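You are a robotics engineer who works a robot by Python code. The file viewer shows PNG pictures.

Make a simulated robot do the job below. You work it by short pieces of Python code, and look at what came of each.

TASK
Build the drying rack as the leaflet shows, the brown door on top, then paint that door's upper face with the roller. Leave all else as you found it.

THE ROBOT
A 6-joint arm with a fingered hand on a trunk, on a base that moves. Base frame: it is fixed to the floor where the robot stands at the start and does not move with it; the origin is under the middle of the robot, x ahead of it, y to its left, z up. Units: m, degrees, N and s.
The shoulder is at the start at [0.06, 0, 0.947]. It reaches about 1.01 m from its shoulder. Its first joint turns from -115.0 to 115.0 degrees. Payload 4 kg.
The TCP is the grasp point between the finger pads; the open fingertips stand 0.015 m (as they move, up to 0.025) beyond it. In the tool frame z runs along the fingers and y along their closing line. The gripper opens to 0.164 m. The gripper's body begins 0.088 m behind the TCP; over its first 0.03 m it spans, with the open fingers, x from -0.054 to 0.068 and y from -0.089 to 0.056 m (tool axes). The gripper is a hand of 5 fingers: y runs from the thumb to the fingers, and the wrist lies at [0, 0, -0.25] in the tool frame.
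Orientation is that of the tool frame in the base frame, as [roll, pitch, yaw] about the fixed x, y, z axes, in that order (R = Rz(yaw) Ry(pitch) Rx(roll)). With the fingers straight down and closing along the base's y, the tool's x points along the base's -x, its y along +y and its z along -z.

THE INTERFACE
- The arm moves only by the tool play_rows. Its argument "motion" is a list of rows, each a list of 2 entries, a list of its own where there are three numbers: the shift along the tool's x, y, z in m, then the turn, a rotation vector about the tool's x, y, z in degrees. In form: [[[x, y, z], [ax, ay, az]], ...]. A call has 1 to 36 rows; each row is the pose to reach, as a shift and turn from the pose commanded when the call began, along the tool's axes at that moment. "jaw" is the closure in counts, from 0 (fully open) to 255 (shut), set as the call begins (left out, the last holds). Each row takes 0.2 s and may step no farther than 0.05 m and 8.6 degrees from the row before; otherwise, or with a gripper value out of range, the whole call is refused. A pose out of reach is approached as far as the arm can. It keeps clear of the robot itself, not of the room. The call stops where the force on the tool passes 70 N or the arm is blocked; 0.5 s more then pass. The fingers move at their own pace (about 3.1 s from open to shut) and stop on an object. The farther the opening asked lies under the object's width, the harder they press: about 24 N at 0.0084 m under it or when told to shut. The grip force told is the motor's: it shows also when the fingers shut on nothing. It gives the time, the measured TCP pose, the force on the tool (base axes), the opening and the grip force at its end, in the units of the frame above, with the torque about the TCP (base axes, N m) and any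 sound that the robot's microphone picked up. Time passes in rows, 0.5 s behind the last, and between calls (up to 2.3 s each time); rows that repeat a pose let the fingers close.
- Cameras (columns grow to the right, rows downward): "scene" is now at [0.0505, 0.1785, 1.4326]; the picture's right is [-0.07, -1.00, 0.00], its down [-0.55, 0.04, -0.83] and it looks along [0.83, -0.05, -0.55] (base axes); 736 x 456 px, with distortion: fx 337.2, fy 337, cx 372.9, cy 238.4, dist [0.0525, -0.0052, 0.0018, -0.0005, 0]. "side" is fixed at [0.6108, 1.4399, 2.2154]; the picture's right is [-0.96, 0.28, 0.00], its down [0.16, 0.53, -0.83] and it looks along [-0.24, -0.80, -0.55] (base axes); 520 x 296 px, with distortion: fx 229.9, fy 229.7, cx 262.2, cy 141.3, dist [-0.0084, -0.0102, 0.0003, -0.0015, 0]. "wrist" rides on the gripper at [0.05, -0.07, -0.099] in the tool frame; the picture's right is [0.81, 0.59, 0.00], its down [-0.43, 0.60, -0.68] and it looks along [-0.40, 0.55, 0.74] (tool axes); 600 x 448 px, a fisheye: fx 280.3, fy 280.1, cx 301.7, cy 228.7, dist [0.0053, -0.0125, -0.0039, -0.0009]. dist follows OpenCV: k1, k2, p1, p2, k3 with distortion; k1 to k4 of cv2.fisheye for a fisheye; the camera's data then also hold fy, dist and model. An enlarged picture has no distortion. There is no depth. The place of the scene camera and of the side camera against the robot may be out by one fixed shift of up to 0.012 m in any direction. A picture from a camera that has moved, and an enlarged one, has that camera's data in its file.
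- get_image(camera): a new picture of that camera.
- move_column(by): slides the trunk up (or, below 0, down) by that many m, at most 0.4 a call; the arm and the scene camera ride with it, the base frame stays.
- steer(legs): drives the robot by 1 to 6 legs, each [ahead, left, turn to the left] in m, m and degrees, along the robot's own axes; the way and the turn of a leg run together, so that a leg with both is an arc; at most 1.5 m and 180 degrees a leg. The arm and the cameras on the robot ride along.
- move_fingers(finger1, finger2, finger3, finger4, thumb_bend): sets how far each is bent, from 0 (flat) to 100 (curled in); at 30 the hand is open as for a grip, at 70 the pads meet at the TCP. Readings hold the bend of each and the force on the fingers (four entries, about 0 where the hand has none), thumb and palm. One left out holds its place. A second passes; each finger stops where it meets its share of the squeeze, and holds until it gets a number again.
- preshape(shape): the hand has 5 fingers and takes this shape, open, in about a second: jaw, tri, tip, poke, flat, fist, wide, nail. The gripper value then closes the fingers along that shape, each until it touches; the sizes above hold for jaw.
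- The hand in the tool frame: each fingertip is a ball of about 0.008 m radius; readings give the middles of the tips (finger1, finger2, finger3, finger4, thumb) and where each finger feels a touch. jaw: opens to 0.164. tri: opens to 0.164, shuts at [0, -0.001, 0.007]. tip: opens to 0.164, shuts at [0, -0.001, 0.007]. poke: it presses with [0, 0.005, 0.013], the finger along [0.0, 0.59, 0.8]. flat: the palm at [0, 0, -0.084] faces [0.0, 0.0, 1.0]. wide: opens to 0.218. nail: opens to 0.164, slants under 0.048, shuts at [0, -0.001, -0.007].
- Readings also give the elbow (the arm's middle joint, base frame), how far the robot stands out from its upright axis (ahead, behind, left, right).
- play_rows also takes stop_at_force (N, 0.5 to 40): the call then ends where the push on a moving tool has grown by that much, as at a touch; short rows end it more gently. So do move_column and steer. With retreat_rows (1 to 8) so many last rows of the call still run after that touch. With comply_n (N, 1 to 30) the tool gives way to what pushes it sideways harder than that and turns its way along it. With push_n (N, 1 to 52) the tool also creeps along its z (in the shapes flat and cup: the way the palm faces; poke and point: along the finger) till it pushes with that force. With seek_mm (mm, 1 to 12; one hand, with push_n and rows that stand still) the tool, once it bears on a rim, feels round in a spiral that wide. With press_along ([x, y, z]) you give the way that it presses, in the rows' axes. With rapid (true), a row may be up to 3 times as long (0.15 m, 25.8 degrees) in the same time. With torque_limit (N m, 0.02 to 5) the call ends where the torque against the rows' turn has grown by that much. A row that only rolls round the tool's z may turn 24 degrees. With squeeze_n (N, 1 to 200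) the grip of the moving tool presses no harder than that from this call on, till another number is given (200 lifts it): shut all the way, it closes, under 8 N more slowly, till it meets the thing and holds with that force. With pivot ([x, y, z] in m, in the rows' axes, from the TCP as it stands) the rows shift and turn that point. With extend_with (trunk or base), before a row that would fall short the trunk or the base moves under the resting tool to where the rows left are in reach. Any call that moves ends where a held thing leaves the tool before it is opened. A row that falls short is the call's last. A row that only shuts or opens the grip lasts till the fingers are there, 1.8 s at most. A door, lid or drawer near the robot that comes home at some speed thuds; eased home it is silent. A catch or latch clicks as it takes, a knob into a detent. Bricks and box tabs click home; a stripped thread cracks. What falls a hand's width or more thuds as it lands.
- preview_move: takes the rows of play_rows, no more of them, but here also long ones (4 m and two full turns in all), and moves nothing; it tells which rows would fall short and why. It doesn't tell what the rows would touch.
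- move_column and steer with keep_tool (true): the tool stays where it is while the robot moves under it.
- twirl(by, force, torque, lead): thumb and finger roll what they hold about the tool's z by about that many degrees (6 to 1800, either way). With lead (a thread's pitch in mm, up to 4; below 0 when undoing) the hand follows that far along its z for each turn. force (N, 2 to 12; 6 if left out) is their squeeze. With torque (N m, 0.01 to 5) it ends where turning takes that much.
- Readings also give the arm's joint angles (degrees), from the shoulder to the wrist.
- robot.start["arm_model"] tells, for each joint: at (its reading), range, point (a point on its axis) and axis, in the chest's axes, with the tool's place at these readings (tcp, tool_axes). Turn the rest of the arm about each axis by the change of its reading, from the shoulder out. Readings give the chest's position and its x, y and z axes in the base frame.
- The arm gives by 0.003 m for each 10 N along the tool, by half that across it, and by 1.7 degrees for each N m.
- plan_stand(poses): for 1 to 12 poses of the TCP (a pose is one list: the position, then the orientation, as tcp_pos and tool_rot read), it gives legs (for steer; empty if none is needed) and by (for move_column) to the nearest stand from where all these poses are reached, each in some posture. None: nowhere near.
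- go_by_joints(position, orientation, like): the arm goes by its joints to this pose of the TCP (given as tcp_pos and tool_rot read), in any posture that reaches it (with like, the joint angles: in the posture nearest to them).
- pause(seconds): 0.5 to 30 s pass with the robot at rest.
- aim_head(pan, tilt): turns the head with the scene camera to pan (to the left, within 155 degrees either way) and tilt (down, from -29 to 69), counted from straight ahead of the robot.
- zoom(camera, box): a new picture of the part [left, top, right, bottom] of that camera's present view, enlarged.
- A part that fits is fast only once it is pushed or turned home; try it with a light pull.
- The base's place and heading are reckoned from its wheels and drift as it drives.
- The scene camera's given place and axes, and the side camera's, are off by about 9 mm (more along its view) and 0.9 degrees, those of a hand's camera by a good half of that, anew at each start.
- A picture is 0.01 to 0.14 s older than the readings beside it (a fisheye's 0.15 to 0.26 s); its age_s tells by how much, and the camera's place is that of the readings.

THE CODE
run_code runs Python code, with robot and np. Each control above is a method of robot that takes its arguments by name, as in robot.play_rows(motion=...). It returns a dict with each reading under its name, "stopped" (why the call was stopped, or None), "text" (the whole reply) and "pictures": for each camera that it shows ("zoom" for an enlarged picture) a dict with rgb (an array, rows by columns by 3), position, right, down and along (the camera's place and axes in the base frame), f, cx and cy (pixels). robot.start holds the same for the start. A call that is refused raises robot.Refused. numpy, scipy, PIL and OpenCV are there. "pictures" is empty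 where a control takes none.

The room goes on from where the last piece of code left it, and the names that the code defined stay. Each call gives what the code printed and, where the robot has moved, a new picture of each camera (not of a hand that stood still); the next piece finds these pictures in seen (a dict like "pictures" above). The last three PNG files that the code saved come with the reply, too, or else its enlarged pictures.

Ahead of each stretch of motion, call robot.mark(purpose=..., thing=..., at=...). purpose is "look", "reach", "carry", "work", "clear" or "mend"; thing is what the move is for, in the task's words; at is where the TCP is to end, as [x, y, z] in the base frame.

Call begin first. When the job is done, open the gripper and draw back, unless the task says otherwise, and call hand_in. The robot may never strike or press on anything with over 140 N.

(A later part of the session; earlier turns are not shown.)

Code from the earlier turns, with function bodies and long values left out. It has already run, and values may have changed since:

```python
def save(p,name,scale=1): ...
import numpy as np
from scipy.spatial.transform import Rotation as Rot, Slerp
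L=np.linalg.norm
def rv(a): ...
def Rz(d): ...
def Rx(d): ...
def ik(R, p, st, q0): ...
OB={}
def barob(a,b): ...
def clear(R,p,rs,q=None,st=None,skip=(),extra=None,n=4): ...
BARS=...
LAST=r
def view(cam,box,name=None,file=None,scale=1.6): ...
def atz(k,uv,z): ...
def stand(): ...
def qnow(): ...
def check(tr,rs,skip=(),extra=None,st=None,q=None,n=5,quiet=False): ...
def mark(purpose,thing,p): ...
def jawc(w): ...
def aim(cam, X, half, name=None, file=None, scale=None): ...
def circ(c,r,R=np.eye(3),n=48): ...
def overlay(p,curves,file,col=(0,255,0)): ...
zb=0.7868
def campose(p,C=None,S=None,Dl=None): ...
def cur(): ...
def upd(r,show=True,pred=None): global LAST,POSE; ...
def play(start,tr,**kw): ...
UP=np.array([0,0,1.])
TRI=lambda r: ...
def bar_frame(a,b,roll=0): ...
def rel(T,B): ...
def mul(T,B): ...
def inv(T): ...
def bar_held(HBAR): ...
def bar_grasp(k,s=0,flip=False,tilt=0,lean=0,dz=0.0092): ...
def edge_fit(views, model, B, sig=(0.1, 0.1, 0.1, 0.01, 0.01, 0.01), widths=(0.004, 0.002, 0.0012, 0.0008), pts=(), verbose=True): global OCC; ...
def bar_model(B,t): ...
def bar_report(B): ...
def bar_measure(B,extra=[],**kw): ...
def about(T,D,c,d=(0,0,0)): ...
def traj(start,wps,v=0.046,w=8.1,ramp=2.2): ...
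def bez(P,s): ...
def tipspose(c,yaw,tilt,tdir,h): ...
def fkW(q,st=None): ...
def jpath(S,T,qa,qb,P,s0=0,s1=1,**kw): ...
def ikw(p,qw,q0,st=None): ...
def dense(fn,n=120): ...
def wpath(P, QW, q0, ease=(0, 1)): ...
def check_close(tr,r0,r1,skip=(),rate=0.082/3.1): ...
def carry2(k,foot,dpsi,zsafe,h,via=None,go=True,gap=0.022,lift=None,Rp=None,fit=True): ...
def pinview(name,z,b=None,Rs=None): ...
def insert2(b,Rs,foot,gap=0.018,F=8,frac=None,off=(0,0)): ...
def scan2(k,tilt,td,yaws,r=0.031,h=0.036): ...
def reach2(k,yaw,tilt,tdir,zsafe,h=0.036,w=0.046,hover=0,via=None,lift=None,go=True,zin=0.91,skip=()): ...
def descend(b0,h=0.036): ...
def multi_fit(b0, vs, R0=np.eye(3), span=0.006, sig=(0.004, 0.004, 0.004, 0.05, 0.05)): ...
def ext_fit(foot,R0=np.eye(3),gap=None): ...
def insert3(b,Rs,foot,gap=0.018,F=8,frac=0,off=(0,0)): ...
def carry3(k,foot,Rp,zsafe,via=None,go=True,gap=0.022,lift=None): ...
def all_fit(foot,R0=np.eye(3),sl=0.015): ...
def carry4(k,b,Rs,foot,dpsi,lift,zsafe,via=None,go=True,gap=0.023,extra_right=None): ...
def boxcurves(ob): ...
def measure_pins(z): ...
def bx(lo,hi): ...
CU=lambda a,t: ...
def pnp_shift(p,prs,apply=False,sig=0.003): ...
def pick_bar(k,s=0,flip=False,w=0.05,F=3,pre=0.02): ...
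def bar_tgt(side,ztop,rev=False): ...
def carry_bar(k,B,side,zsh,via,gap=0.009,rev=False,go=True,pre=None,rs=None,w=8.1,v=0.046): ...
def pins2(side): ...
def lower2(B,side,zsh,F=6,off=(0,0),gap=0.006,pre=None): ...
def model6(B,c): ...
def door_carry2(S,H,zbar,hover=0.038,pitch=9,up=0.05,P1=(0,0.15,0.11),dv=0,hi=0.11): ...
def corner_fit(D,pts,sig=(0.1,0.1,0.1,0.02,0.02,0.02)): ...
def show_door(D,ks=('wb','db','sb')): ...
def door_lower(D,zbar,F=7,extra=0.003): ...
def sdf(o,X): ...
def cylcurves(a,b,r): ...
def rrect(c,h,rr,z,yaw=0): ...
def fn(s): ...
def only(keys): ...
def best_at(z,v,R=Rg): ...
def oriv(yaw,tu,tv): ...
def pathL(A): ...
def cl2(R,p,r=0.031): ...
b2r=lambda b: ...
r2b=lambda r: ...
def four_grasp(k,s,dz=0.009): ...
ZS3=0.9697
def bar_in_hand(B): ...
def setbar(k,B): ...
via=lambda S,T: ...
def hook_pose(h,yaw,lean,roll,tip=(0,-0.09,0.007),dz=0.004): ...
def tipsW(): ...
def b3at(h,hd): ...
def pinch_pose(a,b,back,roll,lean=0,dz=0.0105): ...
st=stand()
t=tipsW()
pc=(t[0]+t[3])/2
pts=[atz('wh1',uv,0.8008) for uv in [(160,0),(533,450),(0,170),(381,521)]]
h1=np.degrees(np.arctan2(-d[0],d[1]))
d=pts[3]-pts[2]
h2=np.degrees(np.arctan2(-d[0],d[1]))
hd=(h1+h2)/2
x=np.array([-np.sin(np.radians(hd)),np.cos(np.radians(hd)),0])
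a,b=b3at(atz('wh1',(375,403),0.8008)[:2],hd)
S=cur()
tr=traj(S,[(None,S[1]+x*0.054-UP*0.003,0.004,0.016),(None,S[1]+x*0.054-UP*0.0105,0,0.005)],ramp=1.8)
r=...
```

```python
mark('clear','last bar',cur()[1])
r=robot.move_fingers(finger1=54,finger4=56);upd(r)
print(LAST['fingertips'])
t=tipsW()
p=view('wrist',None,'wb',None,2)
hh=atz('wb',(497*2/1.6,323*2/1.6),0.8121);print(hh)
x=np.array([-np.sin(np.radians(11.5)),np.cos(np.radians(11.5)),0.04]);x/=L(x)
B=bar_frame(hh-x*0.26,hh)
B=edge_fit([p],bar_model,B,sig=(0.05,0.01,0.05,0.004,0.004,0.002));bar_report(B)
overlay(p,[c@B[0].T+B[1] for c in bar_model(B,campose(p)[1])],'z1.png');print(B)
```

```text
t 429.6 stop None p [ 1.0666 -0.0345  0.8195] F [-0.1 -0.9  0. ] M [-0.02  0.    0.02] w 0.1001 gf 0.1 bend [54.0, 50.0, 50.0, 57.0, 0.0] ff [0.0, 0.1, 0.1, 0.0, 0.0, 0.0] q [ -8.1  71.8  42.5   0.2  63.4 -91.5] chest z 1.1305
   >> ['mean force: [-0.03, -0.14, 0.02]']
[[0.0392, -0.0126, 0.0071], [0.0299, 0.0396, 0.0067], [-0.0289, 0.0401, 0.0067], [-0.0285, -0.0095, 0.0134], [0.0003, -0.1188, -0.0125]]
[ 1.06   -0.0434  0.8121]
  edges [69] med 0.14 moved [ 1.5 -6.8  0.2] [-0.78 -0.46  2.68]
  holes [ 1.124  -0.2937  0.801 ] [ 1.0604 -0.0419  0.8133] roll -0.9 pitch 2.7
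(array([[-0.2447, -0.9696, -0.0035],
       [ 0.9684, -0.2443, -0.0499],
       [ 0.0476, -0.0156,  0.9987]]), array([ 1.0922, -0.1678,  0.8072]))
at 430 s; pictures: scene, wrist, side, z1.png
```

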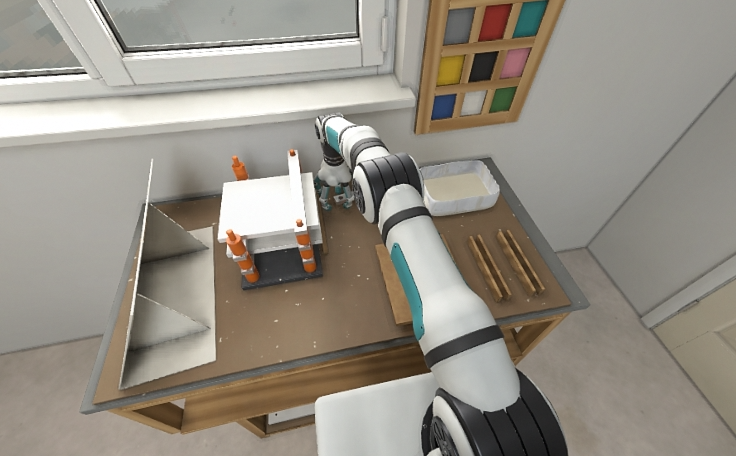

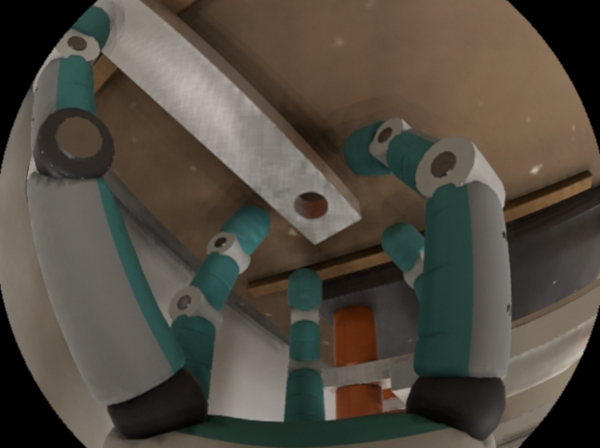

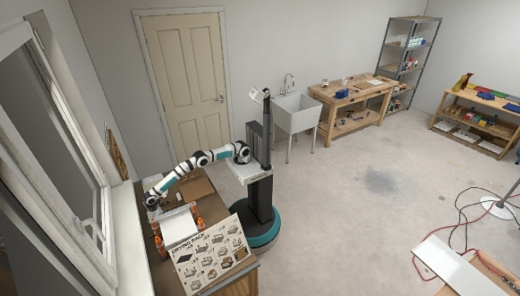

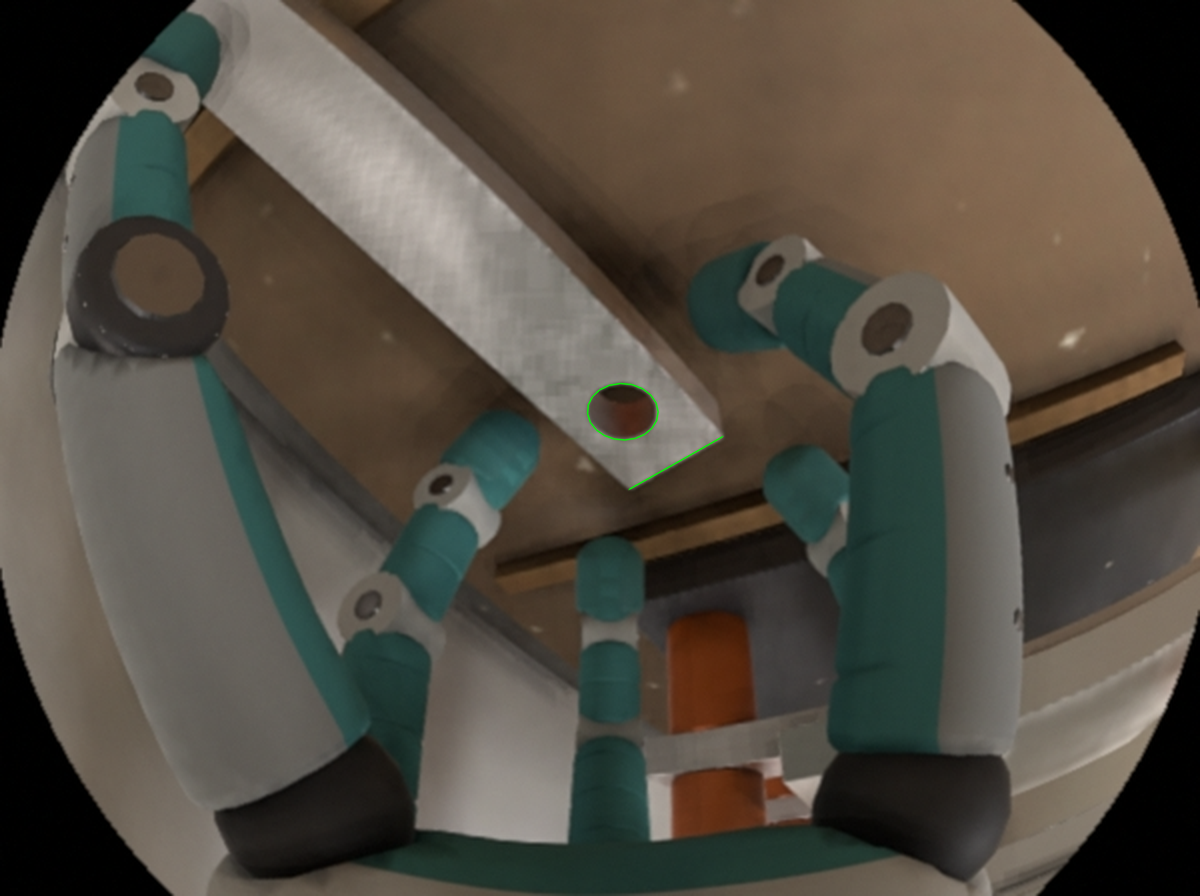

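```python
BARS['b3']=(B[1]-B[0][:,0]*0.13,B[1]+B[0][:,0]*0.13);OB['b3']=barob(*BARS['b3'])
S=cur();q0=qnow();st=stand()
for s in (0.042,0.048):
    G=bar_grasp('b3',s=s,flip=True,dz=0.007);q,e=ik(G[0],G[1],st,q0+np.array([0,0,0,0,0,80]))
    print(s,G[1].round(4),q.round(),clear(G[0],G[1],TRI(0.033),q,st,skip=('b3',),n=5))
    H=rel(G,B)
    for rev in (True,):
        Bt=bar_tgt('l',ZS3+0.014,rev);T=mul(Bt,inv(H));q2,e=ik(T[0],T[1],st,q+np.array([30,0,0,0,0,-100]));print(T[1].round(3),q2.round(1),e,clear(T[0],T[1],TRI(0.03),q2,st))
        q2,e=ik(T[0],T[1]+UP*0.025,st,q2);print(q2.round(1),e)
Gh=(G[0],G[1]+UP*0.035+[-0.004,0,0])
tr=traj(S,[(None,S[1]+[0,-0.012,0.028],0.015,0.03),(Gh[0],Gh[1],0,0.03)])
check(tr,[0.04,0.05,0.05,0.032,0.12]);print(clear(Gh[0],Gh[1],TRI(0.09),q,st))
```

```text
0.042 [ 1.0842 -0.1266  0.808 ] [ -1.  82.  26.  -0.  72. -13.] [(0.0011, 'stick2', 't3'), (0.0047, 'bench', 't2'), (0.0099, 'sill', 'arm'), (0.0169, 'tray', 't4'), (0.0202, 'roller', 't4')]
[0.907 0.23  0.982] [-33.5  47.1  64.3  -2.4  66.9 -55.5] 1.8125284665326416e-13 [(0.016, 'nl3', 'f1'), (0.0257, 'door2', 't2'), (0.042, 'bl2', 't2'), (0.0521, 'fl3', 't4')]
[-33.5  45.8  62.9  -2.4  69.6 -55.6] 5.464157716322876e-13
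0.048 [ 1.0827 -0.1208  0.8082] [ -1.  81.  28.   0.  72. -13.] [(0.005, 'bench', 't2'), (0.0061, 'stick2', 't3'), (0.0113, 'sill', 'arm'), (0.0156, 'roller', 't4'), (0.0225, 'tray', 't4')]
[0.901 0.23  0.982] [-33.8  46.1  66.   -2.4  66.2 -55.2] 2.8019428229390515e-13 [(0.0179, 'nl3', 'f1'), (0.0257, 'door2', 't2'), (0.042, 'bl2', 't2'), (0.0551, 'nl2', 't1')]
[-33.8  44.8  64.6  -2.4  68.9 -55.3] 3.956916653216682e-13
15 rows; ik err 0.0 qmin [ -8.  69.  34.  -0.  63. -92.] qmax [ -1.  75.  44.   0.  71. -13.] dq 7.0 
   [(0.0087, 'b3', 't1', 0), (0.0112, 'door1', 'f2', 0), (0.0153, 'sill', 'body', 14), (0.0179, 'door2', 'body', 0), (0.0204, 'bench', 't1', 0)]
[(0.0113, 'sill', 'arm'), (0.0274, 'wall', 't3'), (0.0326, 'tray', 't4'), (0.0334, 'stick2', 't5')]
at 430 s; pictures: none, as the robot has not moved
```

```python
mark('reach','last bar',G[1])
r=play(S,tr)
r=robot.preshape(shape='tri');upd(r)
p=view('wrist',None,'wb',None,2)
B=edge_fit([p],bar_model,B,sig=(0.02,0.01,0.05,0.003,0.003,0.002));bar_report(B)
def dense(c,n=30): return np.concatenate([np.linspace(a,b,n) for a,b in zip(c[:-1],c[1:])])
def barcurves(B): 
    out=[]
    for y in(-0.014,0.014):
        for x0 in np.arange(-0.15,0.149,0.03): out.append(np.array([[x0+d,y,0] for d in np.linspace(0,0.02,5)])@B[0].T+B[1])
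    return out+[circ(B[1]+B[0][:,0]*s,0.0072,B[0]) for s in(-0.13,0.13)]
overlay(p,barcurves(B),'z1.png')
```

```text
t 433.1 stop None p [ 1.0791 -0.1207  0.8433] F [ 0.5 -0.3 -0.1] M [-0.01 -0.02  0.01] w 0.1001 gf 0.1 bend [54.0, 50.0, 50.0, 56.0, 0.0] ff [0.1, 0.0, 0.0, 0.0, 0.0, 0.0] q [ -1.5  74.7  33.5  -0.2  71.8 -12.5] chest z 1.1305
   read-pred [ 1.  -0.2  0.1] [-0.22  0.05  0.08]
   off target [0.4 0.1 0.1]
t 434.0 stop None p [ 1.0796 -0.1206  0.8433] F [-0.5  0.2 -0.6] M [ 0.03  0.08 -0.01] w 0.1589 gf 0.0 bend [3.0, 31.0, 31.0, 3.0, 31.0] ff [0.0, 0.1, 0.0, 0.0, 0.1, 0.0] q [ -1.5  74.7  33.5  -0.2  71.8 -12.6] chest z 1.1305
  edges [100] med 0.11 moved [ 0.7 -0.  -0.6] [ 0.05  0.15 -0.13]
  holes [ 1.1236 -0.2932  0.8007] [ 1.0606 -0.0412  0.8124] roll -0.8 pitch 2.6
at 434 s; pictures: scene, wrist, side, z1.png
```

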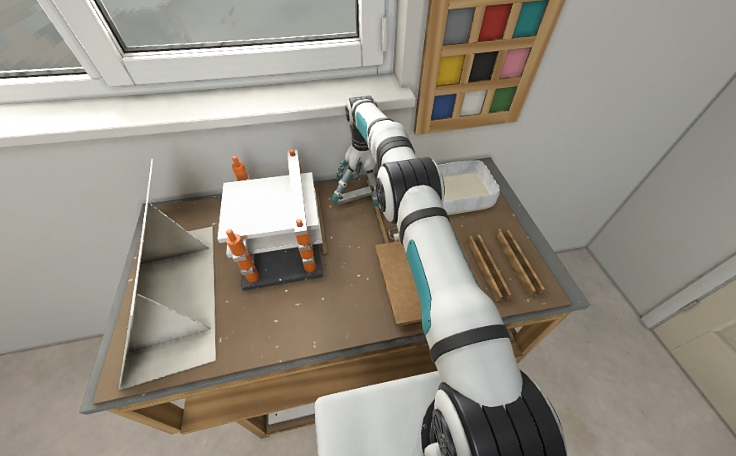

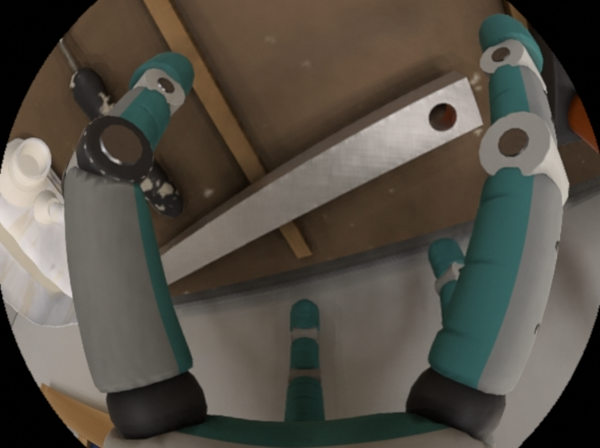

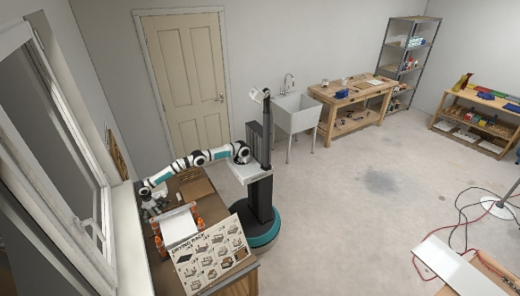

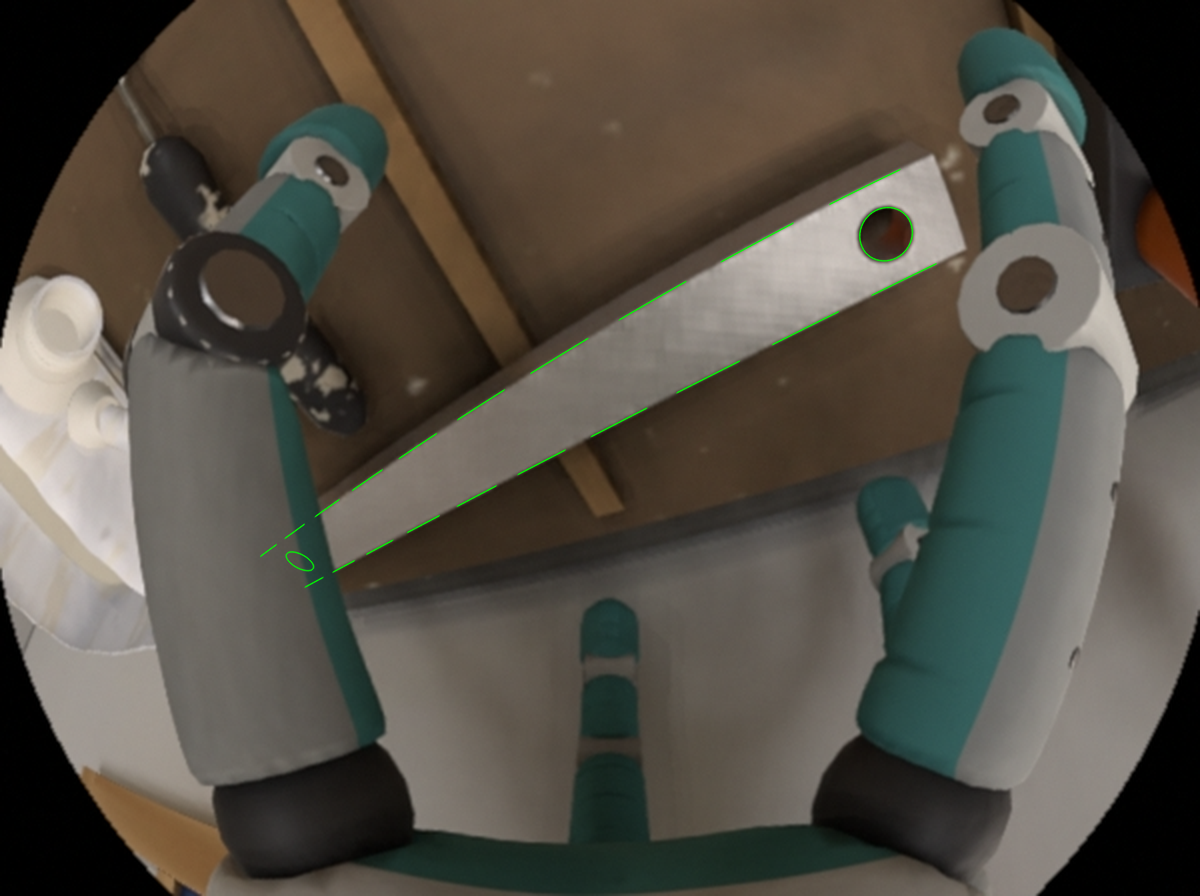

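```python
print(atz('wb',(530,345),0.7935),atz('wb',(622,510),0.7935),atz('wb',(345,15),0.7935))
BARS['b3']=(B[1]-B[0][:,0]*0.13,B[1]+B[0][:,0]*0.13);OB['b3']=barob(*BARS['b3'])
G=bar_grasp('b3',s=0.048,flip=True,dz=0.006)
S=cur();Gp=G[1]+[-0.0015,0,0]
tr=traj(S,[(G[0],Gp+UP*0.017,0.004,0.004),(G[0],Gp,0,0.005)],ramp=1)
print(len(tr));print(check_close(tr,0.09,0.033))
```

```text
[ 1.0702 -0.1429  0.7935] [ 1.1483 -0.1433  0.7935] [ 0.9608 -0.1433  0.7935]
10
  closing [(-0.0107, 'b3', 't4', 9), (-0.0091, 'b3', 't4', 8), (-0.0076, 'b3', 't4', 7)]
-0.0107
at 434 s; pictures: none, as the robot has not moved
```

```python
tr=traj(S,[(G[0],Gp+UP*0.012,0.003,0.003),(G[0],Gp,0,0.004)],ramp=1);print(len(tr))
r=play(S,tr,jaw=jawc(0.05),stop_at_force=3)
print((cur()[1]-G[1])*1000,tipsW().round(4))
if r['stopped'] is None and L((cur()[1]-G[1])[:2])<0.004:
    S=cur();r=play(S,[S]*4,jaw=255);print(r['fingertips'])
    B=bar_in_hand(B)
```

```text
13
t 437.1 stop None p [ 1.0814 -0.1202  0.8068] F [ 0.1 -0.   0.2] M [-0.02 -0.    0.02] w 0.0505 gf 0.1 bend [0.0, 58.0, 58.0, 0.0, 58.0] ff [0.0, 0.0, 0.0, 0.0, 0.0, 0.1] q [ -1.4  79.8  29.1   0.3  71.  -12.8] chest z 1.1305
   read-pred [ 0.4 -0.7  1.2] [0.1  0.02 0.31]
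   off target [ 0.2 -0.1  0.2]
[-1.2854 -0.0542  0.2057] [[ 1.0182 -0.0196  0.8175]
 [ 1.1024 -0.0955  0.8003]
 [ 1.1117 -0.1318  0.801 ]
 [ 1.0736 -0.2374  0.8165]
 [ 1.0492 -0.1287  0.7998]]
t 439.1 stop None p [ 1.0815 -0.1202  0.8067] F [ 0.4 -0.   0.8] M [0.03 0.02 0.  ] w 0.0281 gf 24.1 bend [16.0, 65.0, 65.0, 16.0, 63.0] ff [0.0, 12.6, 11.8, 0.1, 24.5, 0.0] q [ -1.4  79.8  29.1   0.3  71.  -12.8] chest z 1.1305
   read-pred [ 0.3 -0.6  0.6] [0.04 0.01 0.21]
   >> ['mean force: [0.2, 0.15, 0.1]', 'touch: [-, [0.0084, 0.0119, 0.0059], [-0.0096, 0.0115, 0.0045], -, [0.0004, -0.0162, 0.0061]]']
   off target [ 0.2 -0.  -0. ]
[[0.1002, -0.0329, -0.0003], [0.009, 0.0178, 0.0052], [-0.01, 0.0171, 0.0042], [-0.0996, -0.0326, 0.0002], [-0.0001, -0.0213, 0.0059]]
  edges [42] med 0.09 moved [1.6 0.6 1.2] [ 0.05 -0.28  0.36]
   tip in bar frame [146.7  30.5  -7.6]
   tip in bar frame [ 55.2 -19.8  -9.4]
   tip in bar frame [ 36.2 -19.1  -7.4]
   tip in bar frame [-52.9  30.8   1.5]
   tip in bar frame [46.2 19.3 -9.1]
  holes [ 1.1234 -0.2916  0.8014] [ 1.0588 -0.0401  0.8144] roll -0.8 pitch 2.8
at 439 s; pictures: scene, wrist, side, z1.png
```

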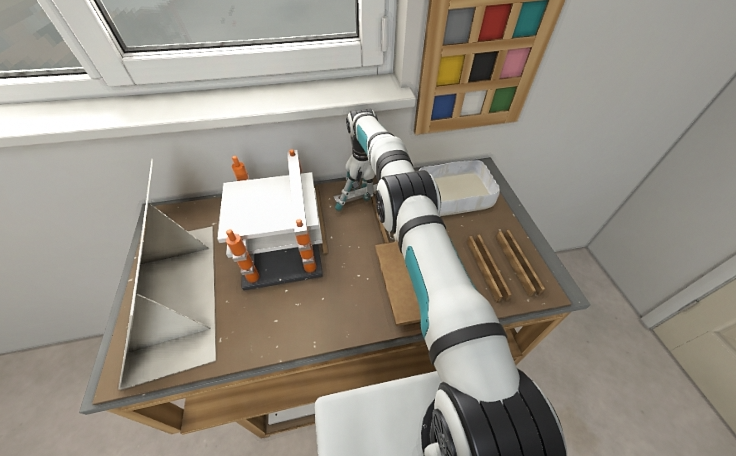

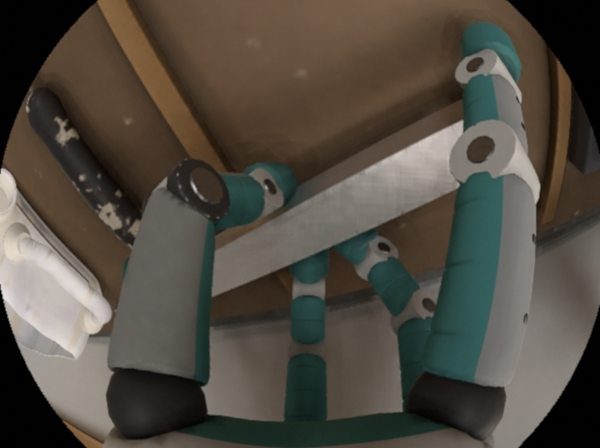

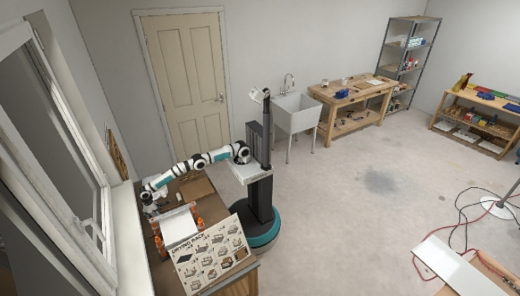

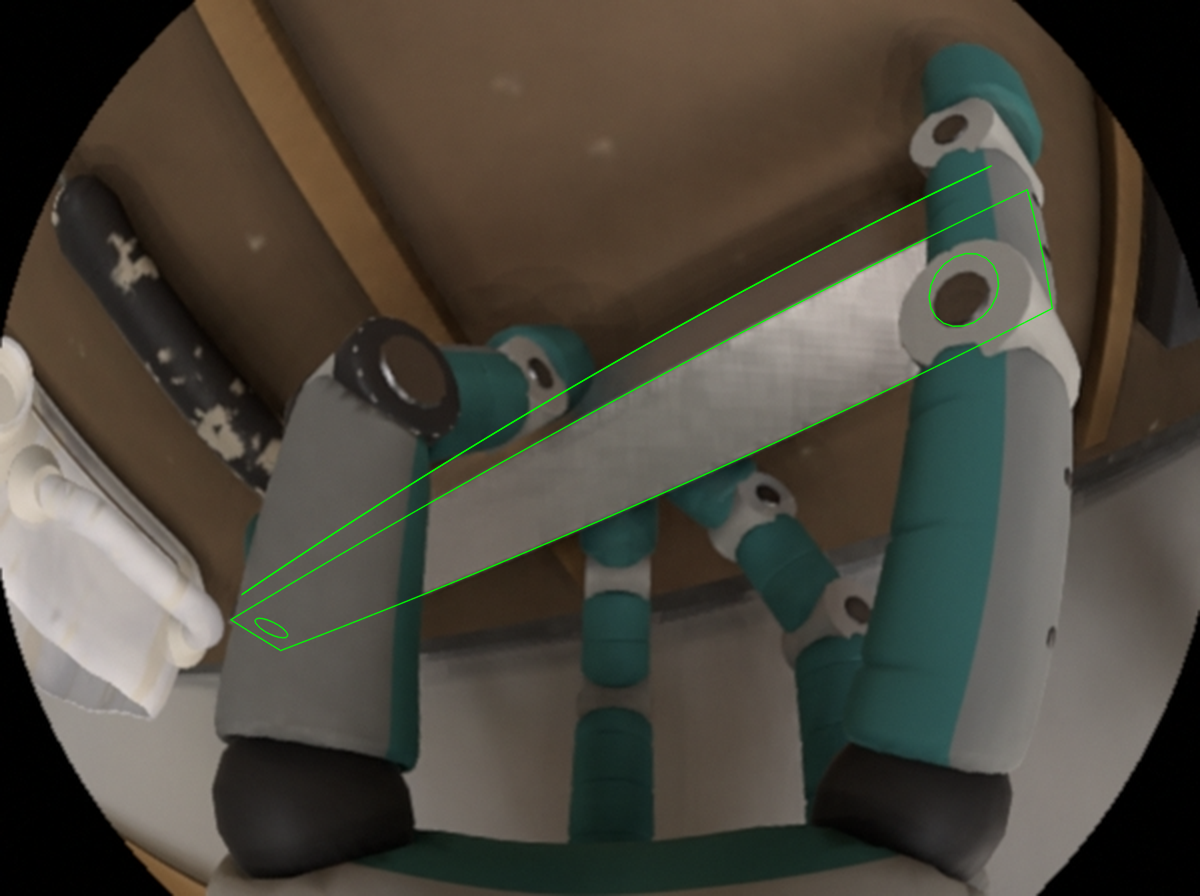

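```python
S=cur();H=rel(S,B)
T=(S[0],S[1]+np.array([-0.012,0.018,0.04]))
tr=traj(S,[(None,S[1]+[0,0,0.014],0.006,0.008),(None,T[1],0,0.016)],ramp=1.5)
check(tr,[0.095,0.021,0.021,0.095,0.021],skip=('b3',),extra=bar_held(H))
mark('carry','last bar',np.array([0.901,0.23,0.982]))
r=play(S,tr)
B=bar_in_hand(mul(cur(),H))
```

```text
6 rows; ik err 0.0 qmin [ -3.  71.  29.   0.  69. -13.] qmax [ -1.  80.  40.   0.  71. -11.] dq 4.0 
   [(-0.0038, 'roller', 't4', 0), (0.0014, 'bench', 'held', 0), (0.0024, 'stick2', 'held', 0), (0.0045, 'tray', 'held', 3), (0.0124, 'sill', 'arm', 0)]
t 440.6 stop None p [ 1.0696 -0.102   0.8472] F [ 0.1  0.5 -1.4] M [ 0.03  0.02 -0.02] w 0.0282 gf 24.0 bend [26.0, 65.0, 65.0, 28.0, 63.0] ff [0.0, 14.2, 12.3, 0.1, 26.5, 0.0] q [ -2.8  70.9  40.2   0.3  68.8 -11.5] chest z 1.1305
   read-pred [0.3 0.2 0.9] [0.11 0.02 0.15]
   >> ['touch: [-, [0.0097, 0.011, 0.0068], [-0.0101, 0.0108, 0.0052], -, [-0.0005, -0.0169, 0.0055]]']
   off target [0.1 0.1 0.4]
  edges [31] med 0.07 moved [ 0.   0.7 -1.3] [-0.67 -1.56  0.03]
   tip in bar frame [135.8  26.1 -14.8]
   tip in bar frame [ 55.4 -18.1 -10.1]
   tip in bar frame [ 35.9 -18.2  -7.6]
   tip in bar frame [-42.1  27.1  -1. ]
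   tip in bar frame [45.9 18.7 -8.8]
  holes [ 1.111  -0.2733  0.8369] [ 1.046  -0.0223  0.8571] roll -1.5 pitch 4.4
at 441 s; pictures: scene, wrist, side, z1.png
```

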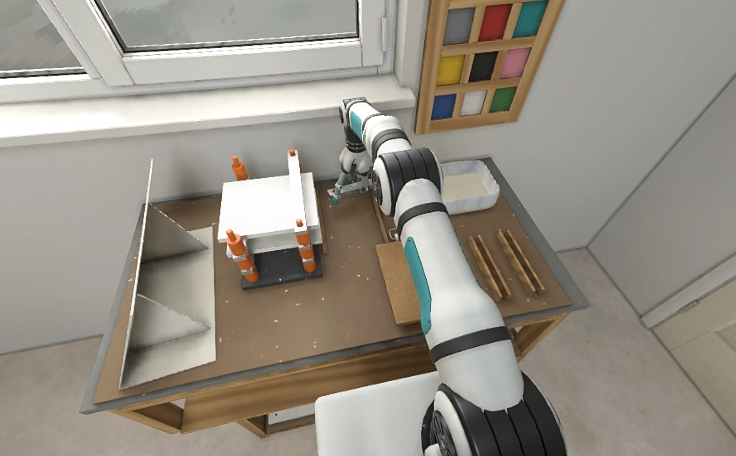

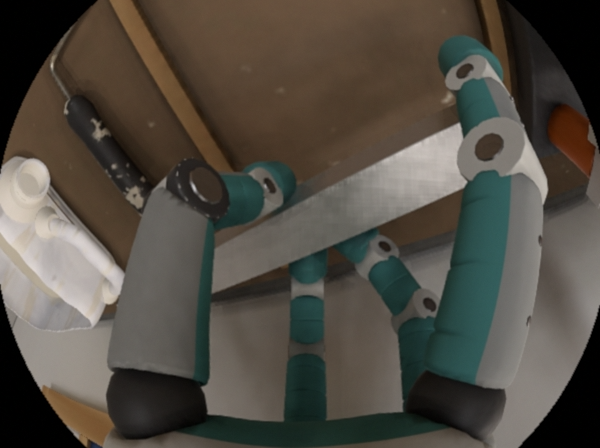

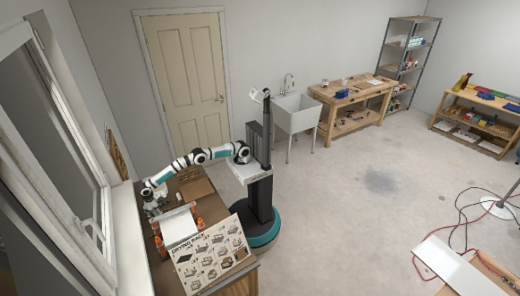

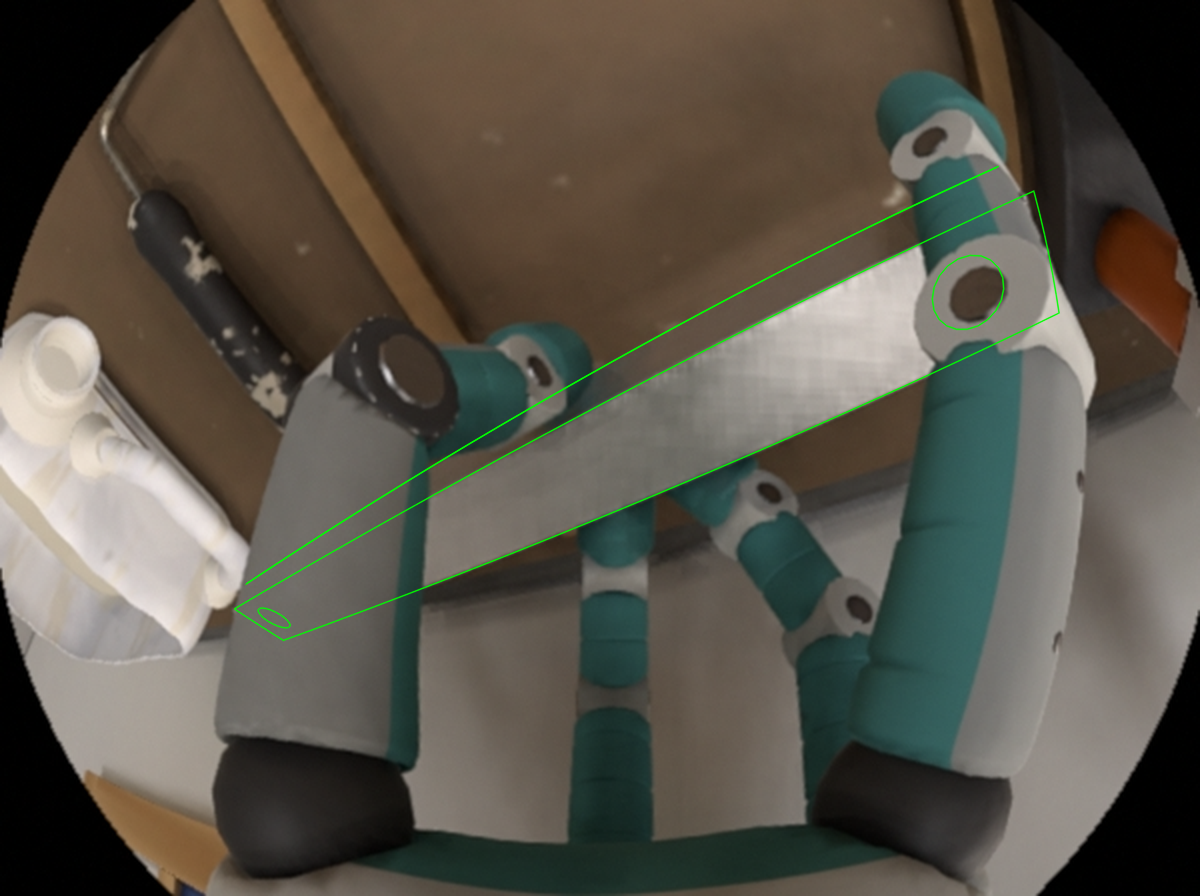

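```python
def slerp(Ra,Rb,a): return rv(Rot.from_matrix(Rb@Ra.T).as_rotvec()*a)@Ra
via=lambda S,T:[(slerp(S[0],T[0],0.12),np.array([1.035,-0.105,0.905]),0.03),(slerp(S[0],T[0],0.65),np.array([0.91,-0.085,1.045]),0.05),(T[0],np.array([T[1][0],0.20,1.05]),0.03)]
carry_bar('b3',B,'l',ZS3,via,gap=0.012,rev=True,go=False)
```

```text
17 rows; ik err 0.0 qmin [-34.  26.  51.  -4.  62. -56.] qmax [ -3.  63.  89.  -0.  70. -16.] dq 8.0 
   [(0.0121, 'fl3', 'held', 16), (0.0121, 'nl3', 'held', 16), (0.0197, 'tray', 'held', 0), (0.0321, 'nr3', 't1', 10), (0.0366, 'sill', 'held', 11)]
NOT MOVED
at 441 s; pictures: none, as the robot has not moved
```

```python
B=carry_bar('b3',B,'l',ZS3,via,gap=0.012,rev=True,go=True,w=6.5,v=0.04)
B=bar_measure(B)
print(pins2('l'))
```

```text
19 rows; ik err 0.0 qmin [-34.  26.  50.  -4.  62. -56.] qmax [ -3.  64.  89.  -0.  70. -16.] dq 7.0 
   [(0.0121, 'fl3', 'held', 18), (0.0121, 'nl3', 'held', 18), (0.0193, 'tray', 'held', 0), (0.0322, 'nr3', 't1', 12), (0.0366, 'door1', 'held', 0)]
t 445.1 stop None p [0.9035 0.2306 1.0206] F [-0.1 -0.8 -1.1] M [ 0.   -0.02  0.  ] w 0.0286 gf 23.9 bend [27.0, 64.0, 64.0, 27.0, 62.0] ff [0.1, 13.7, 14.1, 0.1, 27.9, 0.1] q [-34.1  44.   63.5  -3.8  69.9 -53.9] chest z 1.1299
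   read-pred [2.5 1.5 1.6] [-0.04  0.22 -0.4 ]
   >> ['touch: [-, [0.0141, 0.0102, 0.0066], [-0.014, 0.0099, 0.0062], -, [-0.0003, -0.0186, 0.0064]]']
   off target [1.  0.6 0.4]
   loc 2 specks rms 0.6 delta [-0.1  1.   0.6] [ 0.03  0.04 -0.1 ] sd [0.7 0.8 1. ] p [0.9034 0.2317 1.0212]
  edges [33, 41, 20] med 0.52 moved [ 3.9  1.4 -2.5] [ 1.52 -2.12 -1.13]
  holes [1.0757 0.224  1.0171] [0.816  0.2306 1.0273] roll 1.5 pitch 2.2
[array([[0.8242, 0.2273, 0.9975],
       [0.8242, 0.228 , 0.9975],
       [0.824 , 0.2287, 0.9975],
       [0.8238, 0.2294, 0.9975],
       [0.8235, 0.23  , 0.9975],
       [0.8231, 0.2306, 0.9975],
       [0.8226, 0.2311, 0.9975],
       [0.8221, 0.2316, 0.9975],
       [0.8215, 0.232 , 0.9975],
       [0.8208, 0.2323, 0.9975],
       [0.8201, 0.2326, 0.9975],
       [0.8194, 0.2327, 0.9975],
       [0.8187, 0.2328, 0.9975],
       [0.818 , 0.2327, 0.9975],
       [0.8173, 0.2326, 0.9975],
       [0.8166, 0.2323, 0.9975],
       [0.816 , 0.232 , 0.9975],
       [0.8154, 0.2316, 0.9975],
       [0.8148, 0.2311, 0.9975],
       [0.8144, 0.2306, 0.9975],
       [0.814 , 0.23  , 0.9975],
       [0.8136, 0.2294, 0.9975],
       [0.8134, 0.2287, 0.9975],
       [0.8133, 0.228 , 0.9975],
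       [0.8132, 0.2273, 0.9975],
       [0.8133, 0.2265, 0.9975],
       [0.8134, 0.2258, 0.9975],
       [0.8136, 0.2251, 0.9975],
       [0.814 , 0.2245, 0.9975],
       [0.8144, 0.2239, 0.9975],
       [0.8148, 0.2234, 0.9975],
       [0.8154, 0.2229, 0.9975],
       [0.816 , 0.2225, 0.9975],
       [0.8166, 0.2222, 0.9975],
       [0.8173, 0.2219, 0.9975],
       [0.818 , 0.2218, 0.9975],
       [0.8187, 0.2218, 0.9975],
       [0.8194, 0.2218, 0.9975],
       [0.8201, 0.2219, 0.9975],
       [0.8208, 0.2222, 0.9975],
       [0.8215, 0.2225, 0.9975],
       [0.8221, 0.2229, 0.9975],
       [0.8226, 0.2234, 0.9975],
       [0.8231, 0.2239, 0.9975],
       [0.8235, 0.2245, 0.9975],
       [0.8238, 0.2251, 0.9975],
       [0.824 , 0.2258, 0.9975],
       [0.8242, 0.2265, 0.9975],
       [0.8242, 0.2273, 0.9975]]), array([[0.8347, 0.2273, 0.9695],
       [0.8346, 0.2293, 0.9695],
       [0.8342, 0.2314, 0.9695],
       [0.8335, 0.2334, 0.9695],
       [0.8326, 0.2353, 0.9695],
       [0.8314, 0.237 , 0.9695],
       [0.83  , 0.2386, 0.9695],
       [0.8285, 0.2399, 0.9695],
       [0.8267, 0.2411, 0.9695],
       [0.8248, 0.242 , 0.9695],
       [0.8229, 0.2427, 0.9695],
       [0.8208, 0.2431, 0.9695],
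       [0.8187, 0.2433, 0.9695],
       [0.8166, 0.2431, 0.9695],
       [0.8146, 0.2427, 0.9695],
       [0.8126, 0.242 , 0.9695],
       [0.8107, 0.2411, 0.9695],
       [0.809 , 0.2399, 0.9695],
       [0.8074, 0.2386, 0.9695],
       [0.806 , 0.237 , 0.9695],
       [0.8049, 0.2353, 0.9695],
       [0.8039, 0.2334, 0.9695],
       [0.8033, 0.2314, 0.9695],
       [0.8029, 0.2293, 0.9695],
       [0.8027, 0.2273, 0.9695],
       [0.8029, 0.2252, 0.9695],
       [0.8033, 0.2231, 0.9695],
       [0.8039, 0.2211, 0.9695],
       [0.8049, 0.2193, 0.9695],
       [0.806 , 0.2175, 0.9695],
       [0.8074, 0.2159, 0.9695],
       [0.809 , 0.2146, 0.9695],
       [0.8107, 0.2134, 0.9695],
       [0.8126, 0.2125, 0.9695],
       [0.8146, 0.2118, 0.9695],
       [0.8166, 0.2114, 0.9695],
       [0.8187, 0.2113, 0.9695],
       [0.8208, 0.2114, 0.9695],
       [0.8229, 0.2118, 0.9695],
       [0.8248, 0.2125, 0.9695],
       [0.8267, 0.2134, 0.9695],
       [0.8285, 0.2146, 0.9695],
       [0.83  , 0.2159, 0.9695],
       [0.8314, 0.2175, 0.9695],
       [0.8326, 0.2193, 0.9695],
       [0.8335, 0.2211, 0.9695],
       [0.8342, 0.2231, 0.9695],
       [0.8346, 0.2252, 0.9695],
       [0.8347, 0.2273, 0.9695]]), array([[1.0845, 0.2273, 0.998 ],
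       [1.0845, 0.2281, 0.998 ],
       [1.0843, 0.2288, 0.998 ],
       [1.0841, 0.2294, 0.998 ],
       [1.0838, 0.2301, 0.998 ],
       [1.0834, 0.2307, 0.998 ],
       [1.0829, 0.2312, 0.998 ],
       [1.0824, 0.2317, 0.998 ],
       [1.0818, 0.2321, 0.998 ],
       [1.0811, 0.2324, 0.998 ],
       [1.0804, 0.2327, 0.998 ],
       [1.0797, 0.2328, 0.998 ],
       [1.079 , 0.2328, 0.998 ],
       [1.0783, 0.2328, 0.998 ],
       [1.0776, 0.2327, 0.998 ],
       [1.0769, 0.2324, 0.998 ],
       [1.0763, 0.2321, 0.998 ],
       [1.0757, 0.2317, 0.998 ],
       [1.0751, 0.2312, 0.998 ],
       [1.0747, 0.2307, 0.998 ],
       [1.0743, 0.2301, 0.998 ],
       [1.0739, 0.2294, 0.998 ],
       [1.0737, 0.2288, 0.998 ],
       [1.0736, 0.2281, 0.998 ],
       [1.0735, 0.2273, 0.998 ],
       [1.0736, 0.2266, 0.998 ],
       [1.0737, 0.2259, 0.998 ],
       [1.0739, 0.2252, 0.998 ],
       [1.0743, 0.2246, 0.998 ],
       [1.0747, 0.224 , 0.998 ],
       [1.0751, 0.2234, 0.998 ],
       [1.0757, 0.223 , 0.998 ],
       [1.0763, 0.2226, 0.998 ],
       [1.0769, 0.2223, 0.998 ],
       [1.0776, 0.222 , 0.998 ],
       [1.0783, 0.2219, 0.998 ],
       [1.079 , 0.2218, 0.998 ],
       [1.0797, 0.2219, 0.998 ],
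       [1.0804, 0.222 , 0.998 ],
       [1.0811, 0.2223, 0.998 ],
       [1.0818, 0.2226, 0.998 ],
       [1.0824, 0.223 , 0.998 ],
       [1.0829, 0.2234, 0.998 ],
       [1.0834, 0.224 , 0.998 ],
       [1.0838, 0.2246, 0.998 ],
       [1.0841, 0.2252, 0.998 ],
       [1.0843, 0.2259, 0.998 ],
       [1.0845, 0.2266, 0.998 ],
       [1.0845, 0.2273, 0.998 ]]), array([[1.095 , 0.2273, 0.97  ],
       [1.0949, 0.2294, 0.97  ],
       [1.0945, 0.2315, 0.97  ],
       [1.0938, 0.2335, 0.97  ],
       [1.0929, 0.2353, 0.97  ],
       [1.0917, 0.2371, 0.97  ],
       [1.0903, 0.2387, 0.97  ],
       [1.0888, 0.24  , 0.97  ],
       [1.087 , 0.2412, 0.97  ],
       [1.0851, 0.2421, 0.97  ],
       [1.0832, 0.2428, 0.97  ],
       [1.0811, 0.2432, 0.97  ],
       [1.079 , 0.2433, 0.97  ],
       [1.0769, 0.2432, 0.97  ],
       [1.0749, 0.2428, 0.97  ],
       [1.0729, 0.2421, 0.97  ],
       [1.071 , 0.2412, 0.97  ],
       [1.0693, 0.24  , 0.97  ],
       [1.0677, 0.2387, 0.97  ],
       [1.0663, 0.2371, 0.97  ],
       [1.0652, 0.2353, 0.97  ],
       [1.0642, 0.2335, 0.97  ],
       [1.0636, 0.2315, 0.97  ],
       [1.0632, 0.2294, 0.97  ],
       [1.063 , 0.2273, 0.97  ],
       [1.0632, 0.2253, 0.97  ],
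       [1.0636, 0.2232, 0.97  ],
       [1.0642, 0.2212, 0.97  ],
       [1.0652, 0.2193, 0.97  ],
       [1.0663, 0.2176, 0.97  ],
       [1.0677, 0.216 , 0.97  ],
       [1.0693, 0.2146, 0.97  ],
       [1.071 , 0.2135, 0.97  ],
       [1.0729, 0.2126, 0.97  ],
       [1.0749, 0.2119, 0.97  ],
       [1.0769, 0.2115, 0.97  ],
       [1.079 , 0.2113, 0.97  ],
       [1.0811, 0.2115, 0.97  ],
       [1.0832, 0.2119, 0.97  ],
       [1.0851, 0.2126, 0.97  ],
       [1.087 , 0.2135, 0.97  ],
       [1.0888, 0.2146, 0.97  ],
       [1.0903, 0.216 , 0.97  ],
       [1.0917, 0.2176, 0.97  ],
       [1.0929, 0.2193, 0.97  ],
       [1.0938, 0.2212, 0.97  ],
       [1.0945, 0.2232, 0.97  ],
       [1.0949, 0.2253, 0.97  ],
       [1.095 , 0.2273, 0.97  ]])]
at 445 s; pictures: scene, wrist, side, z1.png, z2.png, z3.png
```

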